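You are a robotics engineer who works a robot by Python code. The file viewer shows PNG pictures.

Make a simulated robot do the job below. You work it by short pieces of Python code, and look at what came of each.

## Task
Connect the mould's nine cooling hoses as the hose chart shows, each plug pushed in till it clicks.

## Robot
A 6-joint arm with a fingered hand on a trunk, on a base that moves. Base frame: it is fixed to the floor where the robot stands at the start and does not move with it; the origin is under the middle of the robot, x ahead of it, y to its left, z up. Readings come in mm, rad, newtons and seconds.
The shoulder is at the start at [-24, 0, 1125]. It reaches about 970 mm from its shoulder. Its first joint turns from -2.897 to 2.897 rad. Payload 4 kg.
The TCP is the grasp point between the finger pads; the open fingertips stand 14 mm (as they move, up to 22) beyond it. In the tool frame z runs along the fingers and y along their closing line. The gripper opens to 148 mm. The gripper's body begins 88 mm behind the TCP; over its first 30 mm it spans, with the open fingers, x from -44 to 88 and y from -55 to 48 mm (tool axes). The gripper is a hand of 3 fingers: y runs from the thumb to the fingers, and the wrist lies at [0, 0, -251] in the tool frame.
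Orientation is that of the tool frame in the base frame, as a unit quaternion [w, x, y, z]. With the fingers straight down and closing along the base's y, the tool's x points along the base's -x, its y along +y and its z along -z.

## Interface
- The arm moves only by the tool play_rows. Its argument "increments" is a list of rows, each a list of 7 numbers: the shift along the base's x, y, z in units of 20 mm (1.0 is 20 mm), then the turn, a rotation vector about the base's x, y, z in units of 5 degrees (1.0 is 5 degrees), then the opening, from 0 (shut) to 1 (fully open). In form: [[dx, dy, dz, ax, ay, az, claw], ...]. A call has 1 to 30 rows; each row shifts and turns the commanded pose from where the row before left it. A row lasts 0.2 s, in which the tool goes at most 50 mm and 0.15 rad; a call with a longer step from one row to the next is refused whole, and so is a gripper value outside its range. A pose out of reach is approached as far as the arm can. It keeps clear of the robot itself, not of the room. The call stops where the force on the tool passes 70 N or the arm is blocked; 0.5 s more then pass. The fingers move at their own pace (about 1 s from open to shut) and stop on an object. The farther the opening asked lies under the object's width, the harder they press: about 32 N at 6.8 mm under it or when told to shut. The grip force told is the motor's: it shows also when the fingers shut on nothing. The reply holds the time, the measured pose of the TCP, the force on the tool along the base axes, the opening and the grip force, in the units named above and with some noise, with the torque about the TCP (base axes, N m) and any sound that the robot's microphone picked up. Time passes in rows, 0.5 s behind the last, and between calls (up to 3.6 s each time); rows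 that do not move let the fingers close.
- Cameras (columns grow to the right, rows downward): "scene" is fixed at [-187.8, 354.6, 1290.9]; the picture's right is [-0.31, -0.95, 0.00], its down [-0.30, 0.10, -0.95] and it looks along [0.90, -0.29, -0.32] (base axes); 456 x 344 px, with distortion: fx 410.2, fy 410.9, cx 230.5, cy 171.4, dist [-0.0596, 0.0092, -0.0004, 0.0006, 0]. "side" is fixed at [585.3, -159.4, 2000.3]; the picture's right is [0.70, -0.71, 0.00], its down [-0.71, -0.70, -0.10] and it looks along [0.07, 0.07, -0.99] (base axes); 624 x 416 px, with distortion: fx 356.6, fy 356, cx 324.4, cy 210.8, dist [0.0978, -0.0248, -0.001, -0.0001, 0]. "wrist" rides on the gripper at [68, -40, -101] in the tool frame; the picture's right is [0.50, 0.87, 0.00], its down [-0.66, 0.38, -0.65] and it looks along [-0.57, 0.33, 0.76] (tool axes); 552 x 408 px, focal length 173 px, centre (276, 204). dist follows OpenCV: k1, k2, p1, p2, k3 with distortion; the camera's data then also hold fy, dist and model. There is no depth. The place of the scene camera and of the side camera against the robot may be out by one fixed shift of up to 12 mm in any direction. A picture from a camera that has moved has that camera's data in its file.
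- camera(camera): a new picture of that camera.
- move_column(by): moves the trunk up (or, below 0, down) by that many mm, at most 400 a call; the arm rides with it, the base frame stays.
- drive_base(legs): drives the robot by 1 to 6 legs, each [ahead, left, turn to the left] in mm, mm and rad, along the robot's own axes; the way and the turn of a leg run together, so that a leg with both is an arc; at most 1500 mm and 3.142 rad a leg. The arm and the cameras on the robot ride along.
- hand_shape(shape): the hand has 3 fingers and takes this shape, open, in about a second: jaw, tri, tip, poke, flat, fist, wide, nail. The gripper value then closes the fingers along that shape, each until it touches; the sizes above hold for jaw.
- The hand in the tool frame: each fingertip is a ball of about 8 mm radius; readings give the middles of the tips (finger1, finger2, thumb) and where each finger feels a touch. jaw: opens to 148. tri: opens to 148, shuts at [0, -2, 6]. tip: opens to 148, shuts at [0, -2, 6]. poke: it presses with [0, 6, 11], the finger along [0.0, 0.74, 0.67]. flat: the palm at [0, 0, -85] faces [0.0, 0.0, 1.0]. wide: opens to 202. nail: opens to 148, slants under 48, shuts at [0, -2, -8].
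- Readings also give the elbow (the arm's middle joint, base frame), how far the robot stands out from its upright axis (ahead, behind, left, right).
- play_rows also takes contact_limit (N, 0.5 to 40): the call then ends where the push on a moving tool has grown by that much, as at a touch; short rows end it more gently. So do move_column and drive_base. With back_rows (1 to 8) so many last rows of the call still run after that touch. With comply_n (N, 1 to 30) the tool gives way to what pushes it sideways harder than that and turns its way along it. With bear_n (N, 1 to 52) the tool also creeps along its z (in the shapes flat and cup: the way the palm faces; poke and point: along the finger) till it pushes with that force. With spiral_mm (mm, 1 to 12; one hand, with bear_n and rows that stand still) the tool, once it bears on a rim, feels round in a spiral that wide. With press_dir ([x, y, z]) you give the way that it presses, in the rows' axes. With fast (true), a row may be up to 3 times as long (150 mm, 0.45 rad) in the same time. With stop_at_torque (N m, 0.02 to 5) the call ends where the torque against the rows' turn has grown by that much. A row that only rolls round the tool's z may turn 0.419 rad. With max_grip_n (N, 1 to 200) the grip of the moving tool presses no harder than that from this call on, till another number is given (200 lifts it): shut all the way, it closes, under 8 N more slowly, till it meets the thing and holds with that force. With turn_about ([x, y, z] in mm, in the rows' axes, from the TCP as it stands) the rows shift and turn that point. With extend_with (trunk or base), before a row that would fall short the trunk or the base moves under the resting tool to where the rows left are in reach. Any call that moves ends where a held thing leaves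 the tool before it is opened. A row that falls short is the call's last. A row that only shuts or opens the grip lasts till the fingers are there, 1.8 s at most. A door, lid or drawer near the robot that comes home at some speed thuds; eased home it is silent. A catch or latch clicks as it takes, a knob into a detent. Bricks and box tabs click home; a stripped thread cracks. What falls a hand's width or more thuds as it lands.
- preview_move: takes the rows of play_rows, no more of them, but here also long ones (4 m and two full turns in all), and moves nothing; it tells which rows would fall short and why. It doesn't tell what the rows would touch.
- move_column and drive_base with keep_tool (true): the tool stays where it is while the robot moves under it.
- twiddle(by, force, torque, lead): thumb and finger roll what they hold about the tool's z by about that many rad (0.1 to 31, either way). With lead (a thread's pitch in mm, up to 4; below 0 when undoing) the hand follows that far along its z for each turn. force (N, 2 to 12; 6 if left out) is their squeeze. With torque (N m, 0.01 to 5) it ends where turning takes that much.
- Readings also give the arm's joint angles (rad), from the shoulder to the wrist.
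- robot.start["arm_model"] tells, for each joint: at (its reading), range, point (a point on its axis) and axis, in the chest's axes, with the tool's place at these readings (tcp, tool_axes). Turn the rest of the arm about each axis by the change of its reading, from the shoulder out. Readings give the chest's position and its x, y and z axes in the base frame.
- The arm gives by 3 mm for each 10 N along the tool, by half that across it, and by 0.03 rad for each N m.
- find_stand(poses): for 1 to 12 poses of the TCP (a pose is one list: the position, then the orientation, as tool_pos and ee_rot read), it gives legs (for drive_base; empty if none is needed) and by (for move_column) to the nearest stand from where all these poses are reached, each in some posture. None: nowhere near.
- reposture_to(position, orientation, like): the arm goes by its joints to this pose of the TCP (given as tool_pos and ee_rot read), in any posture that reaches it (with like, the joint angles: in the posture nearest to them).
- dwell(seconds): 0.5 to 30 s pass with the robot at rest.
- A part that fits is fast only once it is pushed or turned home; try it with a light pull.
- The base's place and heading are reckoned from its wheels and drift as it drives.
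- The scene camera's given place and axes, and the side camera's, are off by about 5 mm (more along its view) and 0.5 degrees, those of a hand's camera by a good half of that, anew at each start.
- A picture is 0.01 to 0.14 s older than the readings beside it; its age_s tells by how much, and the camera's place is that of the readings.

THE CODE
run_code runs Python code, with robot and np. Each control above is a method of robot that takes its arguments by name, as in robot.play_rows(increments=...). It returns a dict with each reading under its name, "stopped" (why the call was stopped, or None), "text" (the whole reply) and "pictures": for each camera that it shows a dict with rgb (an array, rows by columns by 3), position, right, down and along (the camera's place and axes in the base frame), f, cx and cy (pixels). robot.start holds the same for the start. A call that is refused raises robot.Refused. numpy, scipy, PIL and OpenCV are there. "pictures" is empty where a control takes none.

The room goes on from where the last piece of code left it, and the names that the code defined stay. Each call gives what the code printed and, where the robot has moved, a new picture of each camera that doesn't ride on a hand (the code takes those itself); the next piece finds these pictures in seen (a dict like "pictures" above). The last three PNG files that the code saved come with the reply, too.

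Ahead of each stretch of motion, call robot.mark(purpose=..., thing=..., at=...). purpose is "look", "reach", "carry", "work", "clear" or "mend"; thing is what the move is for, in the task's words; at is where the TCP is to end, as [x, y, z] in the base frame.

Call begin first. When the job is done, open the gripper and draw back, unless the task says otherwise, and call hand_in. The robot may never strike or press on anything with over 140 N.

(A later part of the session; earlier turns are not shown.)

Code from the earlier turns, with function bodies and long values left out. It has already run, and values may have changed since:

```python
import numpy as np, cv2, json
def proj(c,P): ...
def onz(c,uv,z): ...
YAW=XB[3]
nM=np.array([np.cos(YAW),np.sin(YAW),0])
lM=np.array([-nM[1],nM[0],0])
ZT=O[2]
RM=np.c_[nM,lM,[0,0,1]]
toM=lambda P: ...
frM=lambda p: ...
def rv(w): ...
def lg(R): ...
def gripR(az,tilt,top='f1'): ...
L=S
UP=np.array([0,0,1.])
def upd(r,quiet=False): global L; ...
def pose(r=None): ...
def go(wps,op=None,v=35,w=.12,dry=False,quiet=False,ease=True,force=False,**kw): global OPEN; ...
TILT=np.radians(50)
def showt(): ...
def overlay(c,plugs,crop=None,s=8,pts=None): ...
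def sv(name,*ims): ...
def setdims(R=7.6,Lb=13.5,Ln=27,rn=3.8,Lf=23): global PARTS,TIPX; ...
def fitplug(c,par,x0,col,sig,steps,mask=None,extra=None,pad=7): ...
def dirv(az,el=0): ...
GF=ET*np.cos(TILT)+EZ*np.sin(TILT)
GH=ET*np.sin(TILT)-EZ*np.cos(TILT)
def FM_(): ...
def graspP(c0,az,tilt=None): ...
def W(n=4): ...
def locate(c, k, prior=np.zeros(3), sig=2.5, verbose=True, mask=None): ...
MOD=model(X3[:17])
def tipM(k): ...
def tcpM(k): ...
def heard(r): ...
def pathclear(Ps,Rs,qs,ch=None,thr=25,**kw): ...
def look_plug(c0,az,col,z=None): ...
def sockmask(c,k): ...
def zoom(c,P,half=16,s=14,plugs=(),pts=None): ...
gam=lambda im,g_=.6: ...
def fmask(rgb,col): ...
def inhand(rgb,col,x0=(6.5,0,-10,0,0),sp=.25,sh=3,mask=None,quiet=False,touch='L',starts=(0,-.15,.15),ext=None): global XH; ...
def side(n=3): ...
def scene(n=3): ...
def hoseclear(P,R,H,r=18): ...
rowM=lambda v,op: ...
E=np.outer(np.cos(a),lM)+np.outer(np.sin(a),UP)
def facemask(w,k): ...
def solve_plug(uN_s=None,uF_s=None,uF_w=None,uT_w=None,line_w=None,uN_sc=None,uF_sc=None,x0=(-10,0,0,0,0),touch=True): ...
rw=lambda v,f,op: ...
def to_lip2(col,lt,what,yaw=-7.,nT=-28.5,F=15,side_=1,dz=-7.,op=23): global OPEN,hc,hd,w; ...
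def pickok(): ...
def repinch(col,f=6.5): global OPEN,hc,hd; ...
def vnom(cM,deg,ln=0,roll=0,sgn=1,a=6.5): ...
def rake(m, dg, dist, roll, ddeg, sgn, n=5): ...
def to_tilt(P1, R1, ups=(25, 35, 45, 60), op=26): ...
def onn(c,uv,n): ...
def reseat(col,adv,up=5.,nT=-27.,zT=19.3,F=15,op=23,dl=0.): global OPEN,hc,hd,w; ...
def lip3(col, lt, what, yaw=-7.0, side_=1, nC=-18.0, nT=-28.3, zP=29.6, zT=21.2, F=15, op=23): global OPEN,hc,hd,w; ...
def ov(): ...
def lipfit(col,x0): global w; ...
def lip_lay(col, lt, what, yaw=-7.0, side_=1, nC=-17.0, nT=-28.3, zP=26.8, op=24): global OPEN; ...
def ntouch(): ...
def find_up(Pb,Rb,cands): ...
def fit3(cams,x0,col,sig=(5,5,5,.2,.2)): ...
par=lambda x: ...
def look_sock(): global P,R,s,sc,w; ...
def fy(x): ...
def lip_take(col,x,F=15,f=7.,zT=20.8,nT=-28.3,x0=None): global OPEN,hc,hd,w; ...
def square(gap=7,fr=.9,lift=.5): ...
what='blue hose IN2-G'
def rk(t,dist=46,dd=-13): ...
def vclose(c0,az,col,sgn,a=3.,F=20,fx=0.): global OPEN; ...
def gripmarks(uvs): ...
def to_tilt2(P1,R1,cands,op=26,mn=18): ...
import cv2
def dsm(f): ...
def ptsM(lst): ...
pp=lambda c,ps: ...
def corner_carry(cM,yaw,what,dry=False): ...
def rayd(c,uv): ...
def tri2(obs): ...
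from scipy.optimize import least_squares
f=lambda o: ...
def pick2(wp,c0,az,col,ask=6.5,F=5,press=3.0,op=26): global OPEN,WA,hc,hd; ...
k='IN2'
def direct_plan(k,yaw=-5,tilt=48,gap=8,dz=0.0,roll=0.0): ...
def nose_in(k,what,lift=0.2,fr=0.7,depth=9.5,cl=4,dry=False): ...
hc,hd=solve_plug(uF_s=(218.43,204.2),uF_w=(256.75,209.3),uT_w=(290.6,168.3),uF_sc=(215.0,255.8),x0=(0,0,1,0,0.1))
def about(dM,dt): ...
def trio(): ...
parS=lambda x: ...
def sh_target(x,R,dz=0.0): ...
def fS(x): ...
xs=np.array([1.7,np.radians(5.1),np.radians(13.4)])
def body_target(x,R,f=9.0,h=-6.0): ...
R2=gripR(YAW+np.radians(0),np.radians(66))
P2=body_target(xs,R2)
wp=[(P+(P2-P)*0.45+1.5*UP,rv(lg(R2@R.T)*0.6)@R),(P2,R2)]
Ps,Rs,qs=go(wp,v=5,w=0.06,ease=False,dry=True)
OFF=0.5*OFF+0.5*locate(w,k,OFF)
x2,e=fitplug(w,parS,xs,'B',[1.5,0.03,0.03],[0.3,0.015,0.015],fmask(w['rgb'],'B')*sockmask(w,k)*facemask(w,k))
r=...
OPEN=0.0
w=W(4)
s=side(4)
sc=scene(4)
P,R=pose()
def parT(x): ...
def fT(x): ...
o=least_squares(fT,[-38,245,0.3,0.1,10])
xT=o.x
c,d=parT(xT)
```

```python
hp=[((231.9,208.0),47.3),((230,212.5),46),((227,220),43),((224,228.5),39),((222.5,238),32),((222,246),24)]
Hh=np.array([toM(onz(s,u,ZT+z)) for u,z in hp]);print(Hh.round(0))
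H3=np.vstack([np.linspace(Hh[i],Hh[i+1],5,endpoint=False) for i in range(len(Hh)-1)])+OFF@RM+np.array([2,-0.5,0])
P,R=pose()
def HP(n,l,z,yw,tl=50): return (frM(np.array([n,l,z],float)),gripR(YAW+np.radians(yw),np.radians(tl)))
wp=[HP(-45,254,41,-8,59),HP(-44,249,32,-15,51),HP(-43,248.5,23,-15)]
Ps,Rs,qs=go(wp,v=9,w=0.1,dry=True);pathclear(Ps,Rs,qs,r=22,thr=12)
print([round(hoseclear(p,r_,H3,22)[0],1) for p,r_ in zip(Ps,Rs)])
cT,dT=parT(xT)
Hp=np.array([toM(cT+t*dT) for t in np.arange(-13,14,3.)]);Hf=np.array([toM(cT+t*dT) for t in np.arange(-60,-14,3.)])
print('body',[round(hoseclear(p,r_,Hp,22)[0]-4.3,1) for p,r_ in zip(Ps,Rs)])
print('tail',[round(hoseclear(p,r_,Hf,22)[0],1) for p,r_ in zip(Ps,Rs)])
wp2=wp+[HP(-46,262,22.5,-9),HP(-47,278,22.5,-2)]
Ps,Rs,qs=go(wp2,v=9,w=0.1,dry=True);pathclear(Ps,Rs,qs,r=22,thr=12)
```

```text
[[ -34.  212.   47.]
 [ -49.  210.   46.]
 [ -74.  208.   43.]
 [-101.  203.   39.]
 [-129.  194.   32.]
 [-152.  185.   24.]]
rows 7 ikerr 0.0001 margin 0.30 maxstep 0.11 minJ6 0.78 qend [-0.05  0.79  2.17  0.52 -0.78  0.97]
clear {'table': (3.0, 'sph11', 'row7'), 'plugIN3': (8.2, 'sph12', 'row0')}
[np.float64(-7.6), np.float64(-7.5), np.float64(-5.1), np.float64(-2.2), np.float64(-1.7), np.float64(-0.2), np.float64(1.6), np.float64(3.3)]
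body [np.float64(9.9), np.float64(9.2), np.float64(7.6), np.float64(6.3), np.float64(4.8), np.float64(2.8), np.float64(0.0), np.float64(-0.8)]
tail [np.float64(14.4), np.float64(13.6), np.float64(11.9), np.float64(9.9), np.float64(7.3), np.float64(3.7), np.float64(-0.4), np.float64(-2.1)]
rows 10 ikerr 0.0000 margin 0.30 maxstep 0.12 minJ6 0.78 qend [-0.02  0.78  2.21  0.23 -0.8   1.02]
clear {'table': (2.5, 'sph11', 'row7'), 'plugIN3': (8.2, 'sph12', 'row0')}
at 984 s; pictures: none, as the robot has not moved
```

```python
wp=[HP(-45,254,41,-8,59),HP(-44,248,32,-15,51),HP(-43,247.2,23.5,-15),HP(-45,261,23,-9),HP(-47,277,23,-2)]
robot.mark(purpose='mend',thing=what+', fallen plug swept clear of the IN3 hose',at=list(map(float,wp[-1][0])))
r=go(wp,op=30/148,v=8,w=0.1,quiet=True)
print(r['stopped'],toM(pose()[0]),FM_().round(1),heard(r));showt()
w=W(4);s=side(4);sc=scene(4)
cc=frM(np.array([-36,268,9.]))
sv('a.png',gam(overlay(w,[],(210,130,330,260),5),0.55),gam(zoom(sc,cc,30,11),0.6),gam(zoom(s,cc-15*nM,22,13),0.7))
```

```text
None [-46.29 277.12  23.13] [ 0.3 -0.6 -0.3] []
tips(f,s,h) [[19.2, -0.3, 13.7], [-2.3, 21.2, -12.8], [-2.8, -20.2, -12.8]] touch []
at 987 s; pictures: scene, side, a.png
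```

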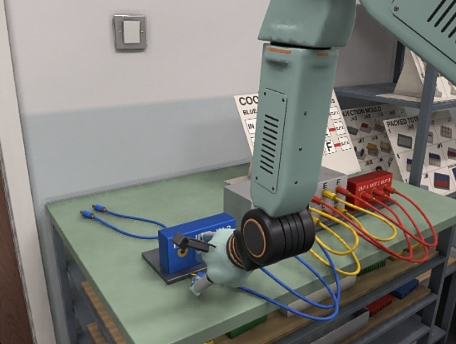

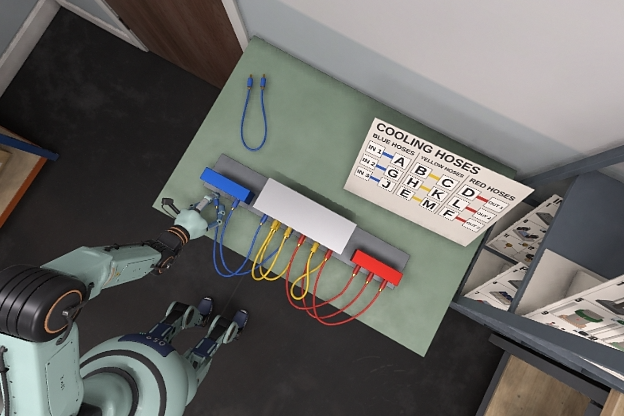

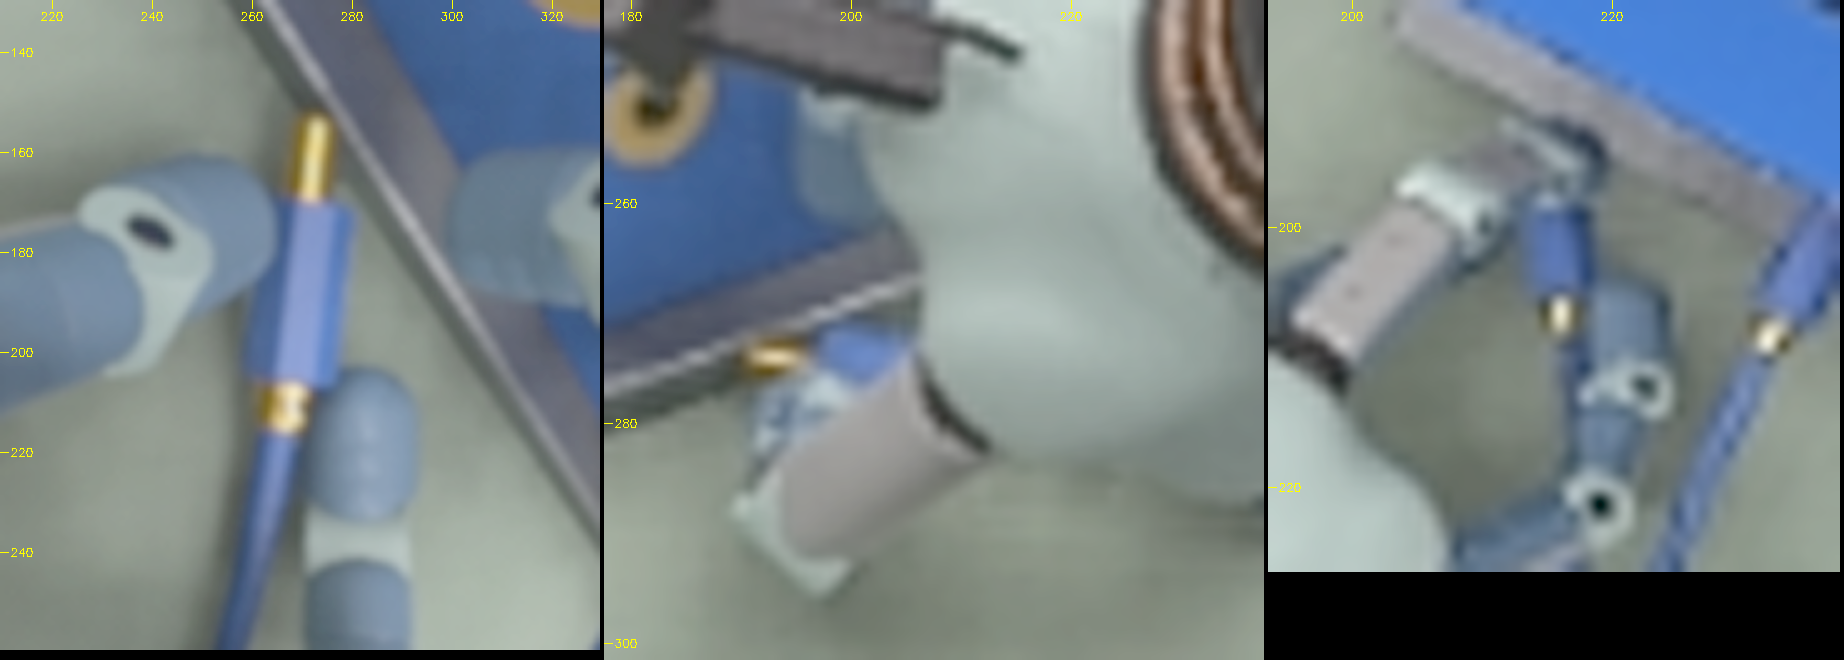

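```python
c1,a1,im,w=look_plug(frM(np.array([-42,280,7.6])),YAW+np.radians(37),'B')
wp=[HP(-50,286,23,18),HP(-54,294,23,37)]
Ps,Rs,qs=go(wp,v=6,w=0.12,dry=True);pathclear(Ps,Rs,qs,r=23,thr=12)
print([round(hoseclear(p,r_,H3,23)[0],1) for p,r_ in zip(Ps,Rs)])
robot.mark(purpose='mend',thing=what+', hand into line with the fallen plug',at=list(map(float,wp[-1][0])))
r=go(wp,v=6,w=0.12,quiet=True)
print(r['stopped'],toM(pose()[0]),FM_().round(1),heard(r));showt()
c1,a1,im,w=look_plug(frM(np.array([-44,293,7.6])),YAW+np.radians(42),'B')
s=side(3)
sv('a.png',im,gam(zoom(s,c1,16,18,plugs=[(c1-OFF*np.array([1,1,0]),dirv(a1))]),0.7))
```

```text
wrist fit M [-42.81 280.1    7.6 ] dir 38.5 moved [-0.8  0.1  0. ] err 0.265 dP [-1.73 -1.42  2.03]
rows 8 ikerr 0.0000 margin 0.34 maxstep 0.17 minJ6 0.78 qend [ 0.25  0.8   2.13 -0.84 -0.78  1.21]
clear {'table': (2.6, 'sph21', 'row2')}
[np.float64(17.3), np.float64(16.4), np.float64(14.7), np.float64(12.8), np.float64(10.1), np.float64(7.9), np.float64(6.3), np.float64(5.3), np.float64(5.3)]
None [-54.71 295.07  24.73] [0.1 0.3 0. ] []
tips(f,s,h) [[19.2, -0.3, 13.7], [-2.3, 21.2, -12.8], [-2.8, -20.2, -12.8]] touch []
wrist fit M [-51.67 291.58   7.6 ] dir 43.6 moved [-7.7 -1.4  0. ] err 0.331 dP [-2.09 -2.27  0.76]
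at 989 s; pictures: scene, side, a.png
```

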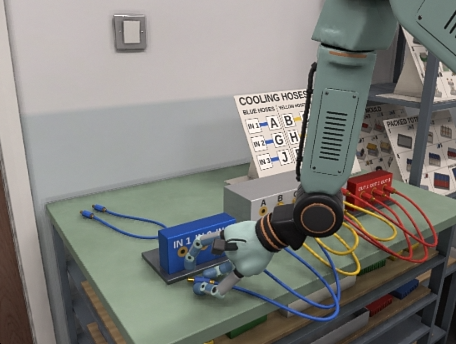

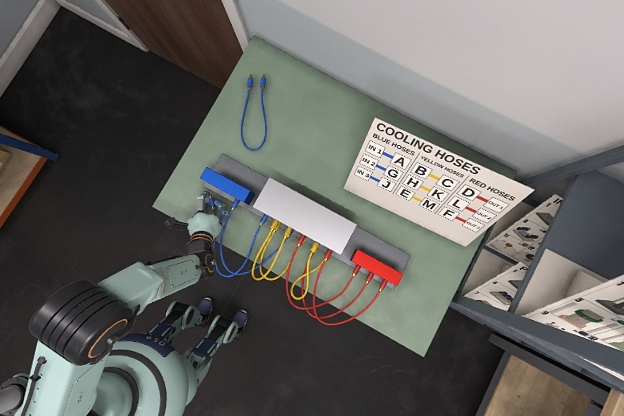

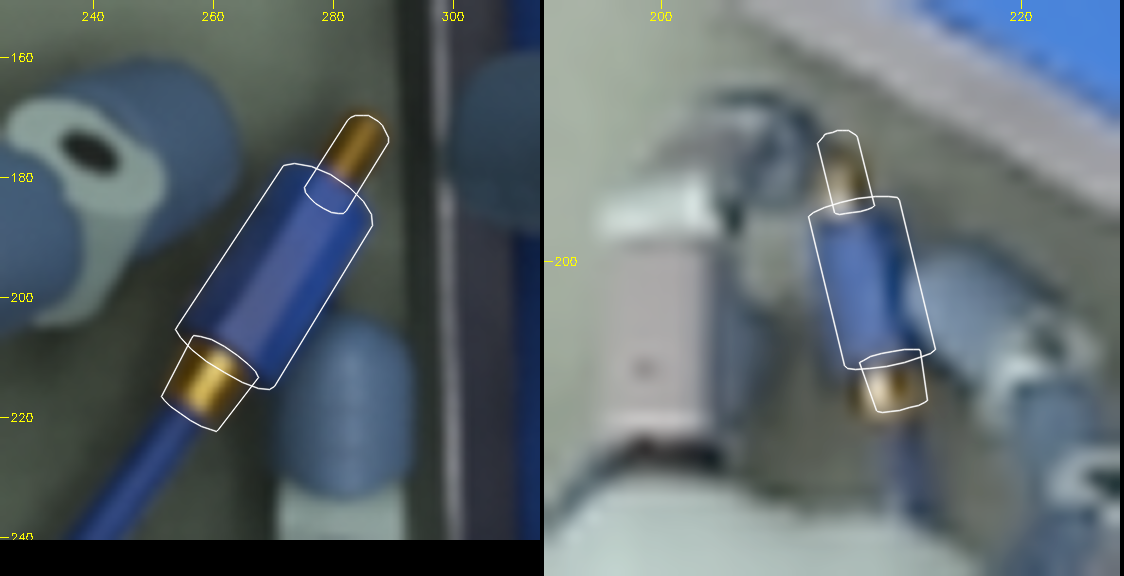

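```python
cg=c1-2.0*dirv(a1);ag=a1-np.radians(2)
Pg,Rg=graspP(cg,ag)
print(toM(Pg),hoseclear(Pg,Rg,H3,21))
robot.mark(purpose='reach',thing=what+', its free plug',at=list(map(float,Pg)))
im=pick2([(Pg+6*UP,Rg)],cg,ag,'B',ask=6.5,F=5,press=4.0)
sv('a.png',im)
```

```text
[-57.23 286.55  18.2 ] (np.float64(-5.5), 18, array([-81.72, 208.3 ,  43.74]))
STOPPED stopped in row 4: the force on the tool changed by as much as was asked; the commanded pose now lies on the row's line, as far along as the tool got
down: TCP-Pg [ 2.1 -0.2  1.7] F [-1.  -0.5  1.5]
tips(f,s,h) [[17.4, 0.3, 11.6], [-2.5, 18.9, -12.5], [-2.3, -17.7, -11.1]] touch [None, None, [1.7, -16.8, -21.8]]
grip 5.1 15.6 [-1.3  1.9  5.4] None tcp z 18.5
tips(f,s,h) [[8.0, 0.2, 5.3], [0.6, 12.8, -7.9], [-0.6, -12.7, -8.3]] touch [[12.3, -1.7, -1.8], [0.5, 8.4, -9.0], [1.0, -9.3, -13.3]]
in hand [  3.58  -0.62 -10.99] yaw,pitch [-5.91  0.21] tip [ 30.93  -3.45 -10.88] alts [(0.204, 0.2)] res [ 0.29 -3.07]
at 992 s; pictures: scene, side, a.png
```

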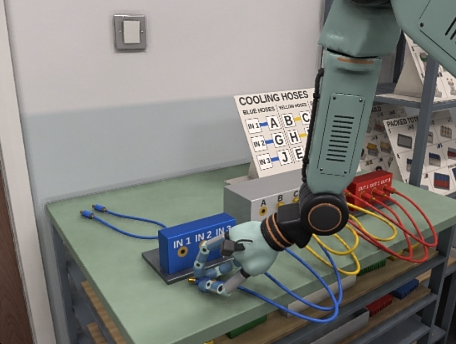

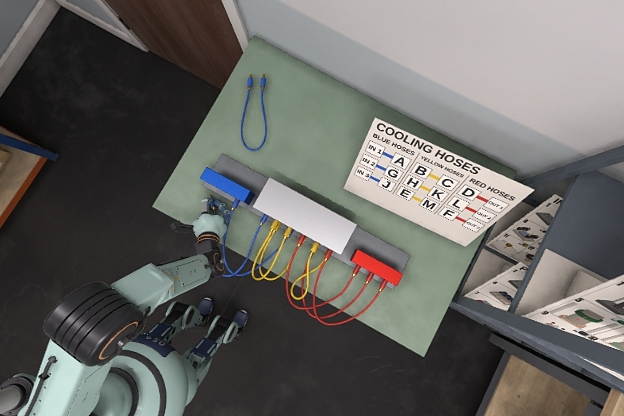

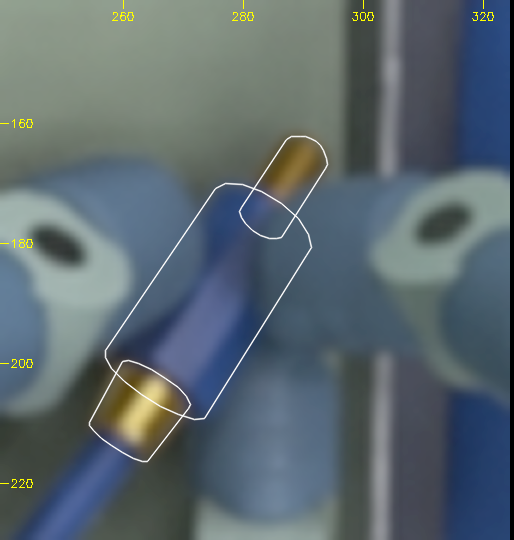

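```python
P,R=pose()
fw=(R@GF)@RM;fw[2]=0
robot.mark(purpose='mend',thing=what+', better pinch on the free plug',at=list(map(float,P+RM@(np.array([0,16,0.])-6*fw))))
o26=26/148
rows=[rowM([0,5,3.0],OPEN),rowM([0,7,0],OPEN),rowM([0,4,-0.5],OPEN),rowM([0,0,0.5],o26),rowM(-6.5*fw+np.array([0,0,3.5]),o26)]
r=upd(robot.play_rows(increments=rows),True);OPEN=o26
print(r['stopped'],toM(pose()[0]),FM_().round(1));showt()
c1,a1,im,w=look_plug(frM(np.array([-53,305,7.6])),YAW+np.radians(45),'B')
s=side(3)
sv('a.png',im,gam(zoom(s,c1,16,18,plugs=[(c1-OFF*np.array([1,1,0]),dirv(a1))]),0.7))
```

```text
None [-59.48 297.58  22.03] [-0.2 -0.4  0.2]
tips(f,s,h) [[17.5, -0.5, 11.6], [-2.5, 18.5, -12.5], [-1.5, -20.5, -14.2]] touch [None, None, [1.2, -20.8, -23.2]]
wrist fit M [-53.44 302.64   7.6 ] dir 45.0 moved [-0.4 -2.4  0. ] err 0.207 dP [-0.19 -1.31  1.93]
at 994 s; pictures: scene, side, a.png
```

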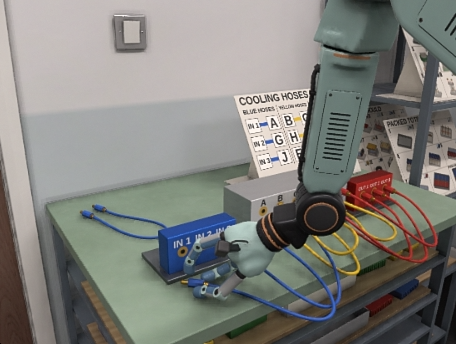

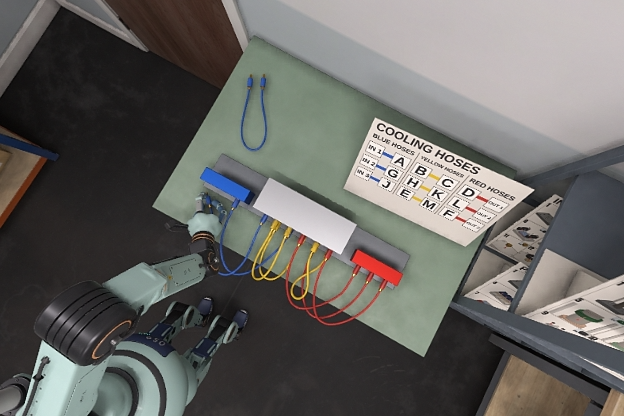

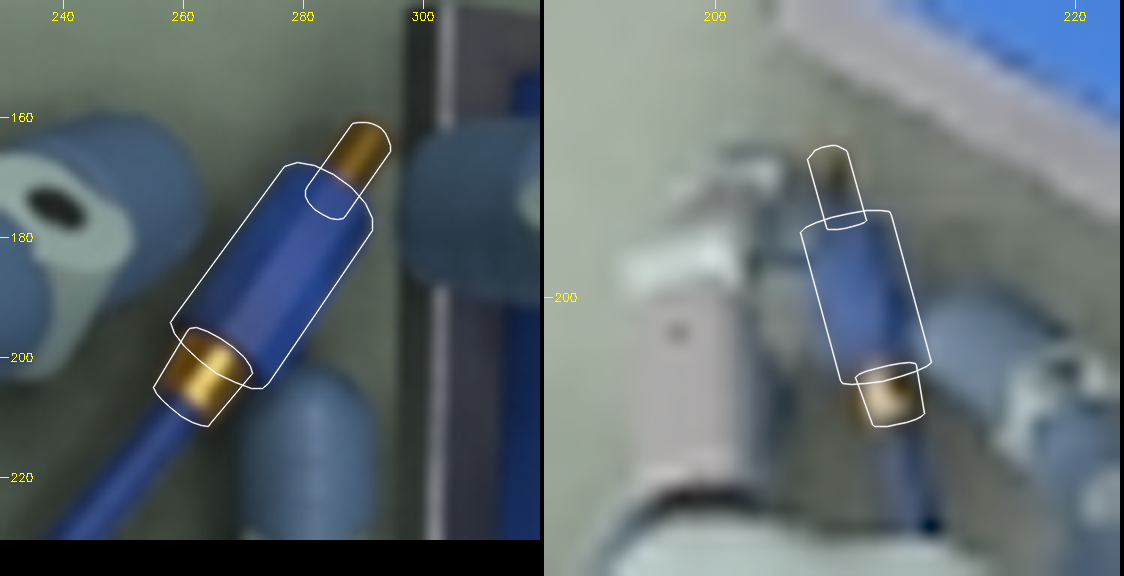

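```python
def pick3(c1,a1,col,f=9.5,z=17.4,ask=8.2,F=8,roll=2.5,pre=None):
    global OPEN,hc,hd,WA
    d=dirv(a1);Rg=rv(d*np.radians(roll))@gripR(a1,TILT)
    Pg=np.array(c1)-f*d;Pg[2]=ZT+z
    r=go((pre or [])+[(Pg+4.5*UP,Rg),(Pg+1.0*UP,Rg)],op=21.5/148,v=(10 if pre else 3),quiet=True,ease=bool(pre))
    P,R=pose();print('down',((P-Pg)@RM).round(1),FM_().round(1));showt()
    e=(Pg-P)@RM;e[:2]=np.clip(e[:2],-1,1)*0;e[2]=np.clip(e[2],-3,0.5)
    OPEN=ask/148
    rows=[rowM(e,21.5/148)]+[rowM([0,0,-0.3],OPEN)]+[rowM([0,0,0],OPEN)]*2
    r=upd(robot.play_rows(increments=rows,max_grip_n=F),True);print('grip',r['gripper_force'],r['grip_width'],FM_().round(1),r['stopped'],'tcp z %.1f'%toM(pose()[0])[2]);showt()
    WA=W(4)
    hc,hd,im=inhand(WA['rgb'],col,x0=(f,0,-10.5,0,0),sp=0.02)
    return im
robot.mark(purpose='reach',thing=what+', its free plug',at=list(map(float,c1-9.5*dirv(a1)+10*UP)))
im=pick3(c1,a1-np.radians(1),'B')
sv('a.png',im)
```

```text
down [-1.3  0.6  1.2] [-0.7  0.8  0.3]
tips(f,s,h) [[11.7, -0.4, 7.7], [-1.5, 15.5, -8.3], [-1.9, -15.7, -9.4]] touch [None, [-1.5, 6.9, -10.7], [-1.8, -8.5, -10.9]]
grip 5.3 18.2 [-0.4 -0.6  1.7] None tcp z 18.3
tips(f,s,h) [[6.7, 0.1, 4.7], [-0.6, 14.5, -7.5], [-0.7, -13.4, -9.7]] touch [[12.1, 0.7, -3.7], [-0.3, 7.4, -8.6], [-0.9, -8.1, -10.2]]
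in hand [ 10.05  -0.67 -12.37] yaw,pitch [-1.93  1.69] tip [ 37.52  -1.59 -11.56] alts [(0.112, 1.7)] res [ 0.12 -2.21]
at 997 s; pictures: scene, side, a.png
```

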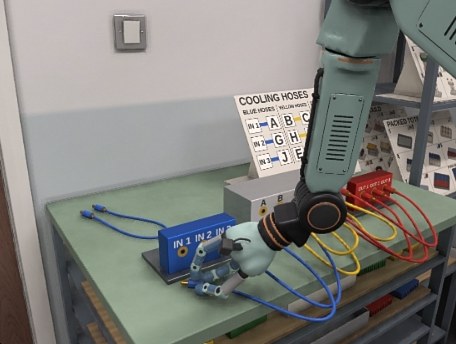

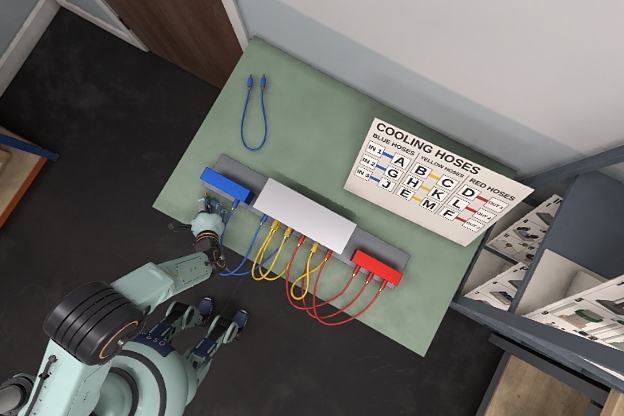

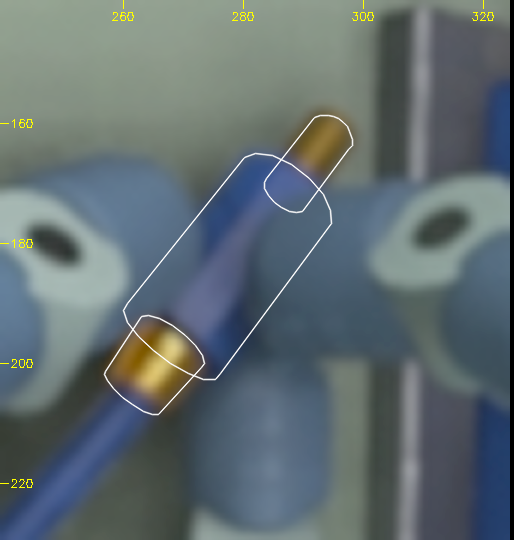

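```python
wp=direct_plan(k,yaw=-3,tilt=49,gap=7.5,dz=-1.0)
Ps,Rs,qs=go(wp,v=11,w=0.11,dry=True,ease=False);pathclear(Ps,Rs,qs,r=14,thr=15)
robot.mark(purpose='carry',thing=what+', plug to IN2',at=list(map(float,wp[-1][0])))
r=go(wp,v=11,w=0.11,quiet=True,ease=False)
print(r['stopped'],FM_(),r['grip_width'],r['gripper_force'],heard(r));showt()
w=W(5);s=side(5);sc=scene(4)
OFF=0.3*OFF+0.7*locate(w,k,OFF)
print(tipM(k),(pose()[1]@hd)@RM)
def trio2():
    sv('a.png',gam(overlay(w,[],(250,145,320,220),10),0.55),gam(zoom(sc,MOD[k]-24*nM,11,24),0.6),gam(zoom(s,MOD[k]-30*nM,12,26),0.7))
trio2()
```

```text
rows 8 ikerr 0.0000 margin 0.28 maxstep 0.18 minJ6 0.70 qend [ 0.02  0.66  2.25  0.22 -0.7   1.  ]
clear {'table': (0.7, 'sph11', 'row0')}
None [-0.51  0.05 -1.  ] 17.6 3.9 []
tips(f,s,h) [[6.5, 1.4, 4.2], [-0.7, 12.8, -8.6], [-0.7, -13.4, -9.7]] touch [None, [-0.3, 7.5, -10.8], [-1.1, -6.6, -10.7]]
rings [('IN1', [2.4, 1.3], np.float64(10.57), 45), ('IN2', [2.4, 1.5], np.float64(10.6), 25)] off M [-4.72  2.42  1.59] res 0.2 dP [-0.29 -0.26  1.65]
[-7.24 -0.85 -1.79] [ 1.   -0.02  0.02]
at 999 s; pictures: scene, side, a.png
```

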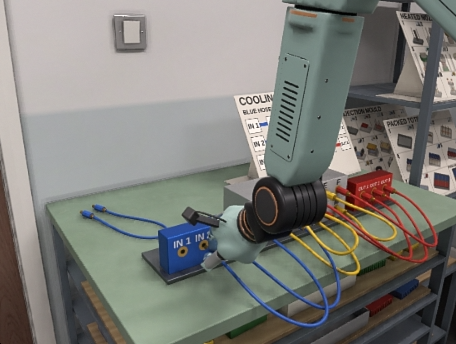

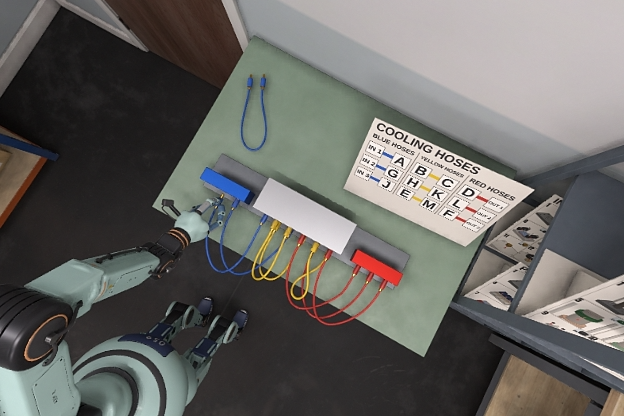

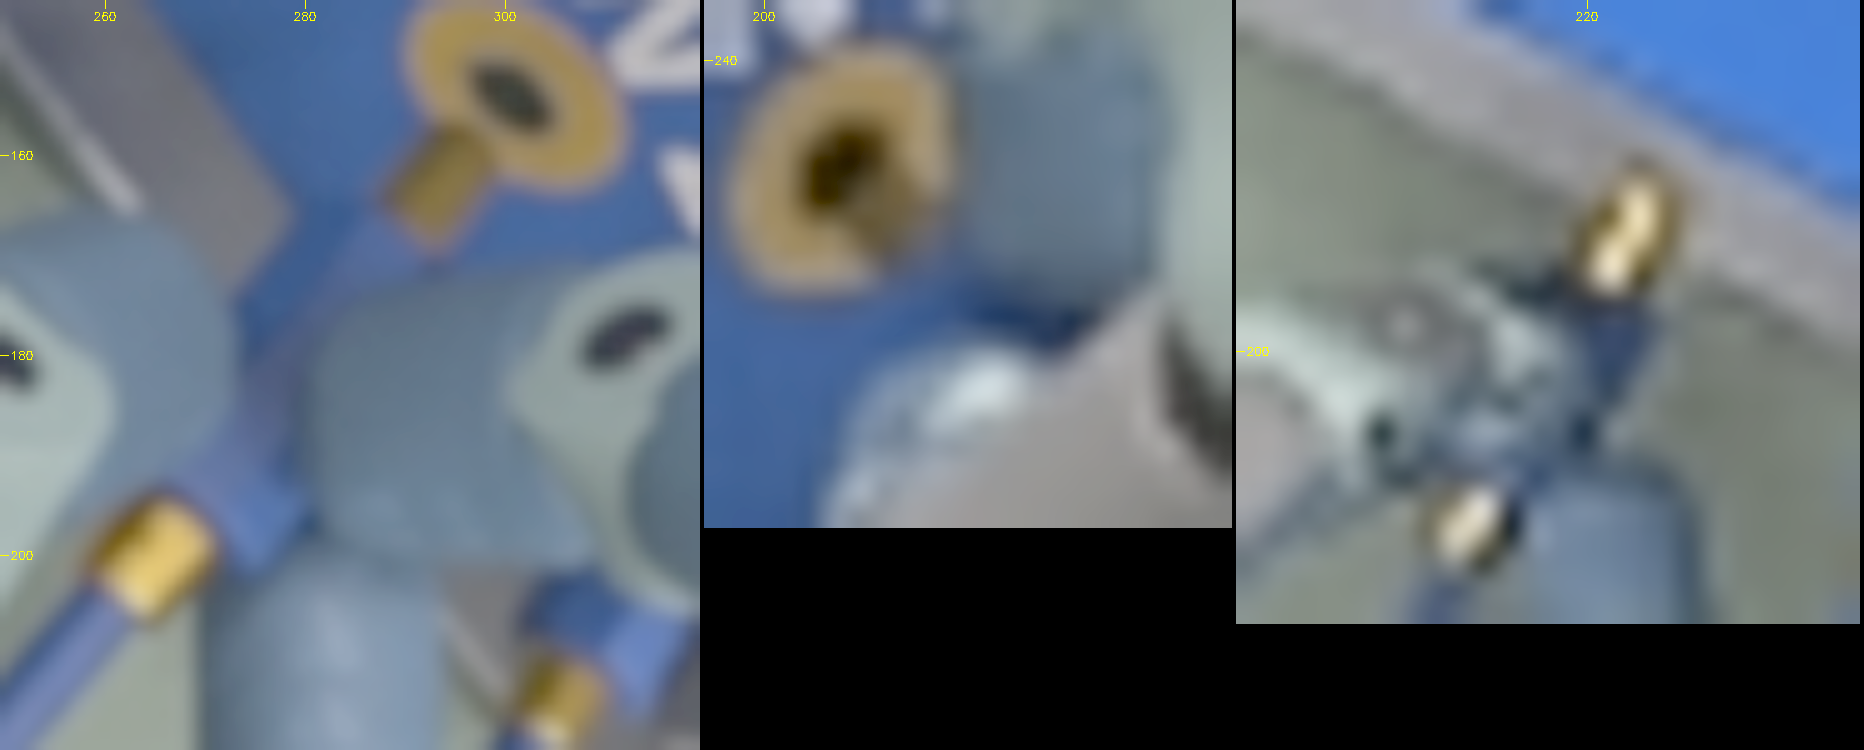

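```python
hc,hd=solve_plug(uN_s=(221.46,195.65),uF_s=(215.58,206.8),uF_w=(264.5,200.0),uT_w=(296.4,159.2),x0=(-7,0,0,0,0.05))
P,R=pose()
ov()
sv('a.png',gam(overlay(w,[(P+R@hc,R@hd)],(275,140,320,180),20,proj(w,np.vstack([MOD[k]+OFF+10.6*E,MOD[k]+OFF+3.8*E]))),0.55))
for c in solve_plug.__code__.co_consts:
    if hasattr(c,'co_code'): dsm(c)
```

```text
tip [-9.   2.1  2.3] yaw,pitch [3.1 6.9] res [ 0.9 -1.1  2.1 -0.1 -0.2  1.6  0.1  0.3  1.1 -1.9] sd [0.4 0.6 0.9]
in hand [  8.4  -1.6 -11.1] [ 0.99 -0.1   0.13]

7: 
8: dirv YAW x 3 [] + x 4 [] call2 =>d MOD k [] RM np .array x None 3 binary_slice call1 @ + TIPX d * - d tuple2 return_value
copy_free_vars 
10: 
11: par x call1 unpack_sequence =>c, d list0 =>o 
12: uN_s pop_jump_if_none:to L1 o list proj s c 20.8 d * + list1 call2 0 [] uN_s - 0.25 / call1 += =>o 
13: uF_s pop_jump_if_none:to L2 o list proj s c 18 d * - list1 call2 0 [] uF_s - 0.35 / call1 += =>o 
14: uF_w pop_jump_if_none:to L3 o list proj w c OFF + 17 d * - list1 call2 0 [] uF_w - 0.7 / call1 += =>o 
15: uT_w pop_jump_if_none:to L4 o list proj w c OFF + TIPX d * + list1 call2 0 [] uT_w - 0.7 / call1 += =>o 
16: line_w pop_jump_if_none:to L5 
17: np .array line_w float call2 unpack_sequence =>A, B B, A - np .linalg .norm B, A - call1 / =>u proj w c OFF + 13 d * - c OFF + 13 d * + list2 call2 A - =>q, u 0 [] q None None slice2 1 tuple2 [] * u 1 [] q None None slice2 0 tuple2 [] * - =>cr, o .append cr 1 [] cr 0 [] - 0.6 / call1 pop_top 
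18: uN_sc pop_jump_if_none:to L6 o list proj sc c 20.8 d * + list1 call2 0 [] uN_sc - 0.35 0.2 list2 / call1 += =>o 
19: uF_sc pop_jump_if_none:to L7 o list proj sc c 18 d * - list1 call2 0 [] uF_sc - 0.4 / call1 += =>o 
20: T_ get_iter for_iter:to L9 =>t, o .append np .linalg .norm np .cross t, c - d call2 call1 7.5 - 0.7 / call1 pop_top jump_backward:to L8 end_for pop_top 
21: o list np .array x call1 x0 - list0 (8, 8, 8, 0.3, 0.3) list_extend / call1 += =>o 
22: np .array o call1 return_value
at 999 s; pictures: b.png, a.png
```

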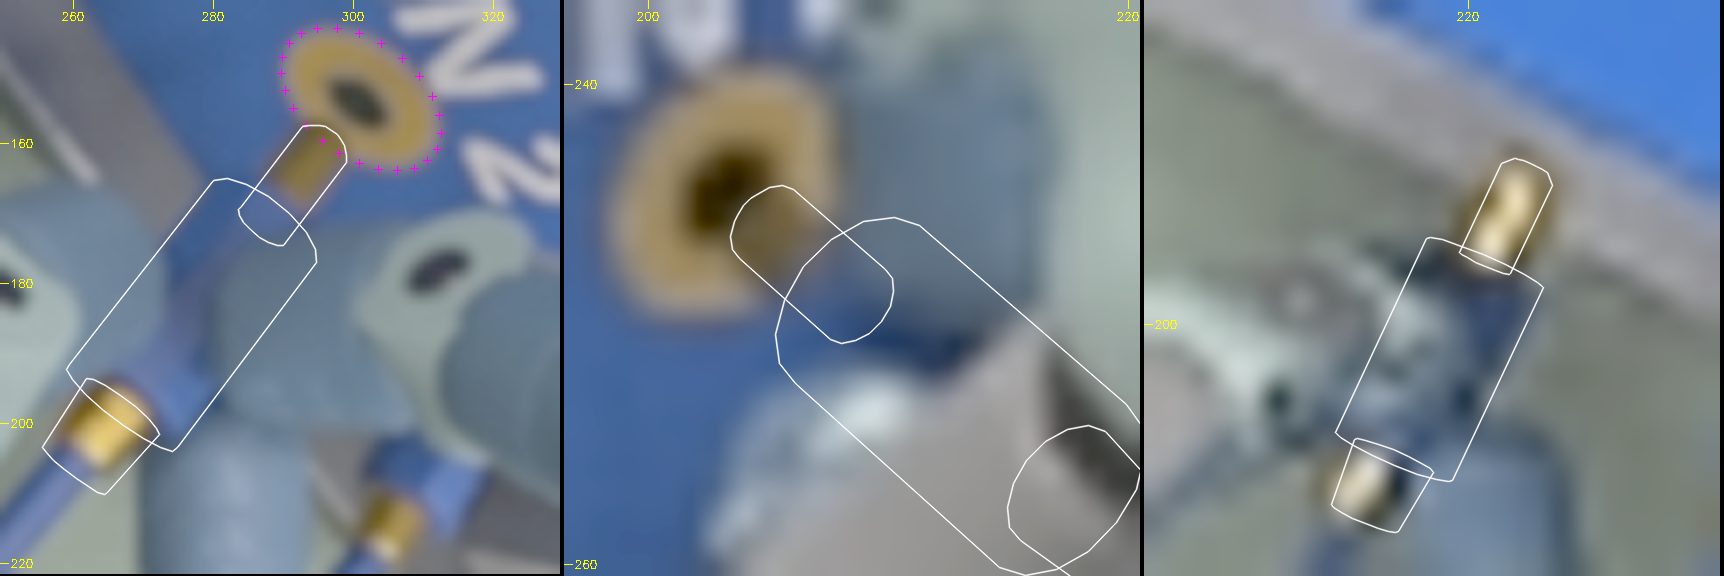

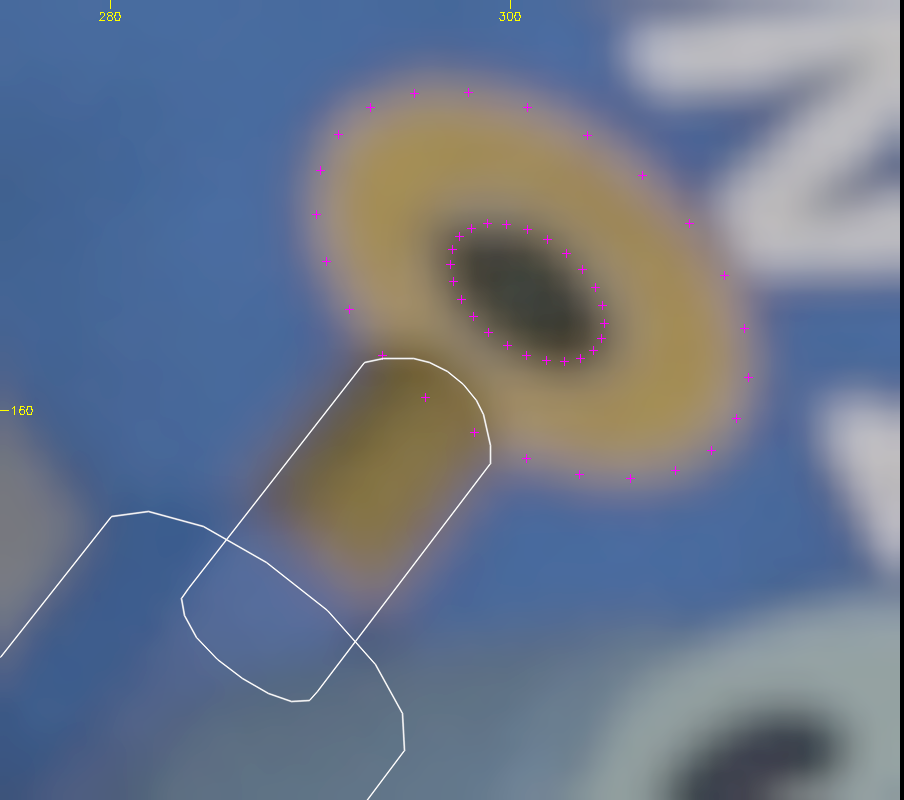

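```python
SB=np.array([0.22,0.12])
hc,hd=solve_plug(uN_s=np.array((221.46,195.65))+SB,uF_s=np.array((215.58,206.8))+SB,uF_w=(264.5,200.0),uT_w=(296.6,159.2),x0=(-7,0,0,0,0.05))
def aim(n,fr=1.0,lift=0.0,dl=0.0):
    P,R=pose();a_=np.cross(R@hd,nM);R1=rv(a_*fr)@R
    return (MOD[k]+OFF+lift*UP+dl*lM+n*nM-R1@(hc+TIPX*hd),R1)
wp=[aim(-6.5,0.6,0.3),aim(-3.5,1.0,-0.3)]
robot.mark(purpose='work',thing=what+', plug into IN2',at=list(map(float,aim(7)[0])))
r=go(wp,v=3,w=0.045,ease=False,quiet=True)
print(r['stopped'],FM_(),r['grip_width'],r['gripper_force']);showt()
w=W(5);s=side(5);sc=scene(4)
OFF=0.3*OFF+0.7*locate(w,k,OFF)
print(tipM(k),(pose()[1]@hd)@RM)
P,R=pose()
ov()
sv('a.png',gam(overlay(w,[],(272,142,312,182),20),0.55),gam(overlay(w,[(P+R@hc,R@hd)],(272,142,312,182),20,proj(w,np.vstack([MOD[k]+OFF+10.6*E,MOD[k]+OFF+3.8*E]))),0.55))
```

```text
tip [-8.9  1.7  2.1] yaw,pitch [2.9 7.1] res [ 0.6 -1.5  1.8 -0.4 -0.2  1.5 -0.   0.6  0.9 -1.5] sd [0.4 0.6 0.9]
in hand [  8.6  -1.4 -11.4] [ 0.99 -0.1   0.14]
STOPPED stopped in row 3: the held thing left the tool; the commanded pose is now the measured one
stopped in row 3: the held thing left the tool; the commanded pose is now the measured one [0.22 0.04 0.5 ] 11.5 5.1
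tips(f,s,h) [[8.0, -0.5, 3.5], [-0.3, 7.9, -6.3], [0.2, -9.9, -6.4]] touch []
rings [('IN1', [3.4, 2.7], np.float64(10.47), 45), ('IN2', [3.6, 2.7], np.float64(10.62), 28)] off M [-4.31  3.29  2.23] res 0.1 dP [-1.42 -2.96  1.49]
[-7.54  1.13  0.97] [0.99 0.04 0.1 ]
at 1000 s; pictures: scene, side, b.png, a.png
```

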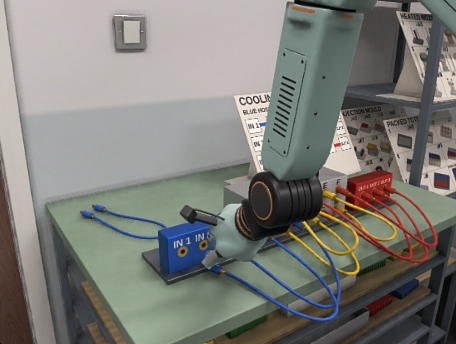

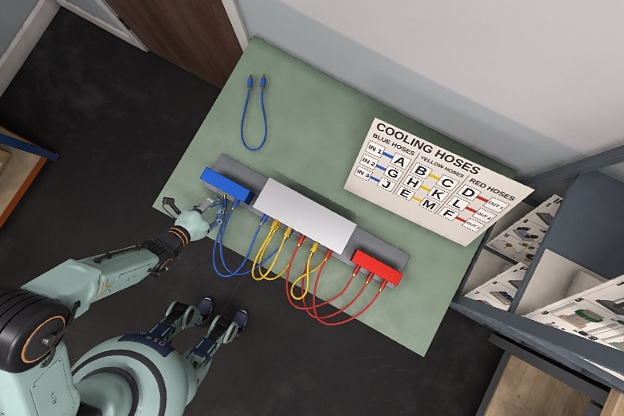

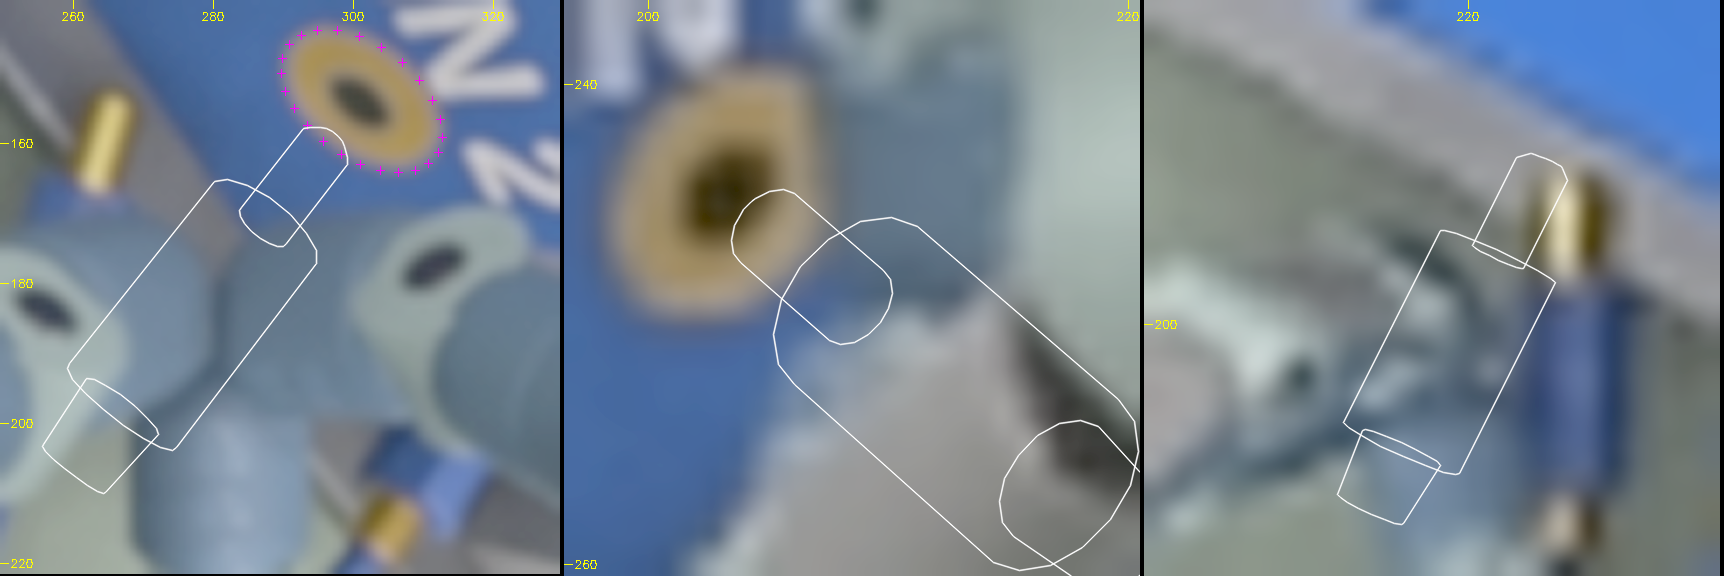

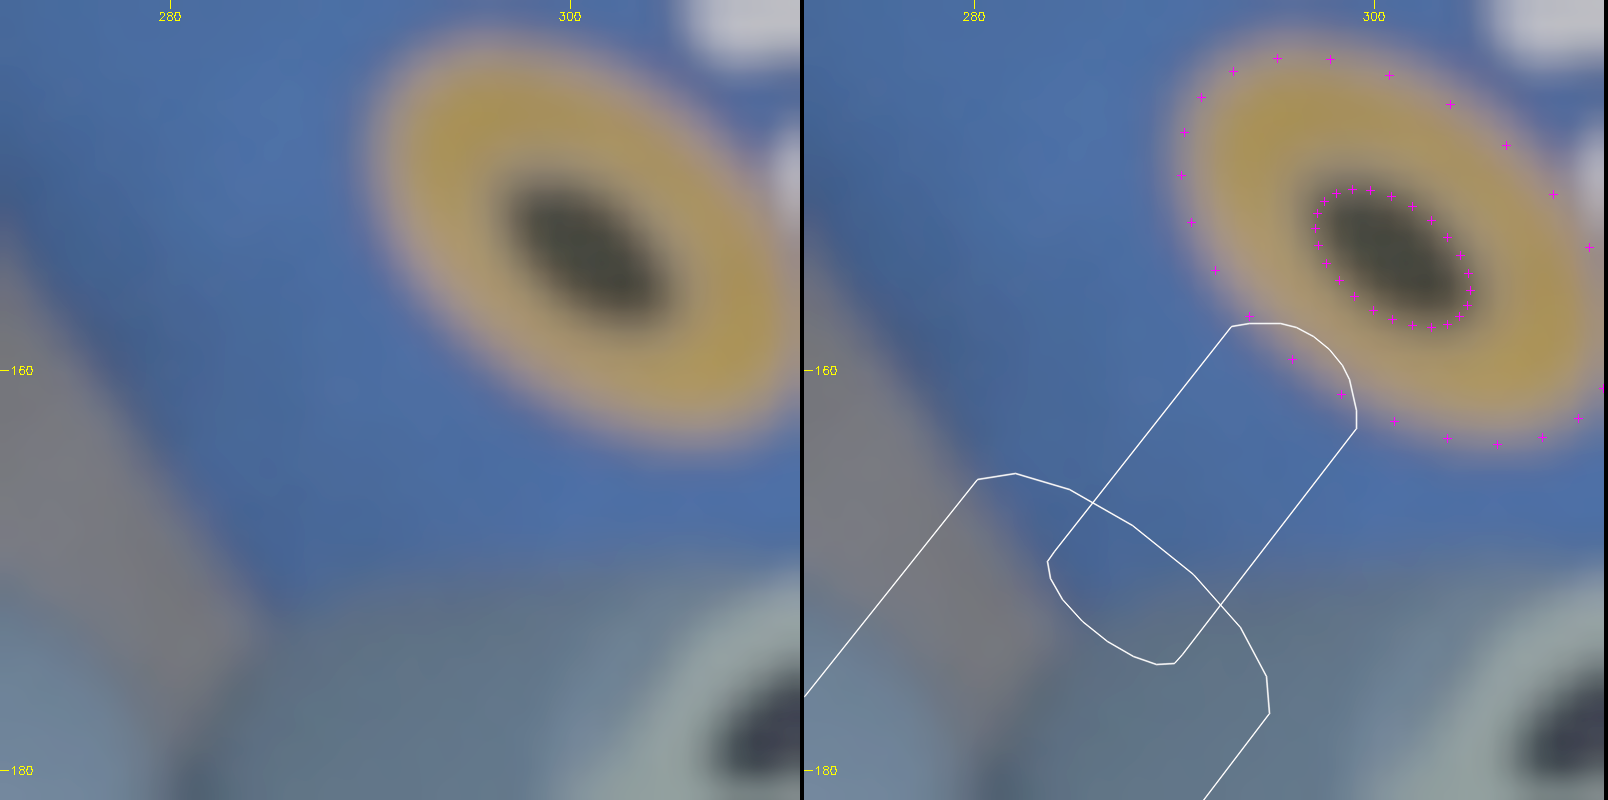

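```python
P,R=pose()
def fT(x):
    c,d=parT(x)
    return np.r_[(proj(w,c+26*d)[0]-(266,154))/0.8,(proj(w,c+14.5*d)[0]-(263.3,166.5))/1.0,(proj(s,c+21*d-OFF)[0]-(224.1+0.22,195.8+0.12))/0.5,(proj(s,c-18*d-OFF)[0]-(224.2+0.22,208.2+0.12))/0.5,((c-13.5*d)[2]-ZT-7.6)/1.0]
o=least_squares(fT,[-38,245,0.3,0.1,10]);xT=o.x;print(xT,np.degrees(xT[2:4]),o.fun.round(1))
c,d=parT(xT);print('tip',toM(c+TIPX*d),L['shape'],toM(P))
sv('a.png',gam(overlay(w,[(c,d)],(200,130,330,280),5),0.55),gam(zoom(sc,c,30,11,plugs=[(c-OFF,d)]),0.6),gam(zoom(s,c-20*d,24,12,plugs=[(c-OFF,d)]),0.7))
l0=xT[1]-3.8
wp=[HP(xT[0]-11,l0+3,42,-10,48),HP(xT[0]-10,l0+0.7,32,-15,50),HP(xT[0]-9.3,l0,23.5,-15),HP(-45,l0+14,23,-9),HP(-46,278,23,2),HP(-50,293,23,22),HP(-55,307,23.5,40)]
Ps,Rs,qs=go(wp,v=9,w=0.12,dry=True);pathclear(Ps,Rs,qs,r=22,thr=12)
print([round(hoseclear(p,r_,H3,22)[0],1) for p,r_ in zip(Ps,Rs)])
Hp=np.array([toM(c+t*d) for t in np.arange(-13,14,3.)]);Hf=np.array([toM(c+t*d) for t in np.arange(-60,-14,3.)])
print('body',[float(round(hoseclear(p,r_,Hp,22)[0]-4.3,1)) for p,r_ in zip(Ps,Rs)])
print('tail',[float(round(hoseclear(p,r_,Hf,22)[0],1)) for p,r_ in zip(Ps,Rs)])
print([toM(p).round(0).tolist() for p in Ps])
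```

```text
[-34.48 256.03   0.5    0.2   10.69] [28.8  11.65] [ 0.3  1.1 -1.1 -0.1 -0.2 -1.   0.4 -1.3  0.4]
tip [-10.88 269.01  16.24] jaw [-47.16 258.88  59.43]
rows 15 ikerr 0.0000 margin 0.32 maxstep 0.18 minJ6 0.66 qend [ 0.24  0.8   2.11 -0.9  -0.78  1.22]
clear {'table': (3.0, 'sph11', 'row7')}
[np.float64(4.4), np.float64(3.6), np.float64(1.8), np.float64(1.3), np.float64(3.2), np.float64(5.7), np.float64(9.4), np.float64(13.6), np.float64(14.6), np.float64(14.9), np.float64(14.7), np.float64(13.6), np.float64(13.5), np.float64(14.3), np.float64(15.5), np.float64(15.8)]
body [25.3, 22.2, 16.3, 9.6, 4.4, 1.1, -5.5, -10.4, -8.1, -6.2, -5.4, -5.3, -5.1, -2.6, -1.0, -0.3]
tail [29.6, 26.5, 20.3, 12.9, 6.3, 1.1, -4.7, -7.2, -4.6, -3.5, -3.2, -2.5, -0.9, 2.2, 3.3, 4.3]
[[-47.0, 259.0, 59.0], [-47.0, 258.0, 56.0], [-46.0, 257.0, 49.0], [-45.0, 255.0, 41.0], [-45.0, 253.0, 33.0], [-44.0, 252.0, 24.0], [-44.0, 260.0, 23.0], [-45.0, 268.0, 23.0], [-46.0, 275.0, 23.0], [-47.0, 281.0, 23.0], [-48.0, 286.0, 23.0], [-49.0, 291.0, 23.0], [-51.0, 296.0, 23.0], [-53.0, 301.0, 23.0], [-54.0, 305.0, 23.0], [-55.0, 307.0, 24.0]]
at 1000 s; pictures: a.png
```

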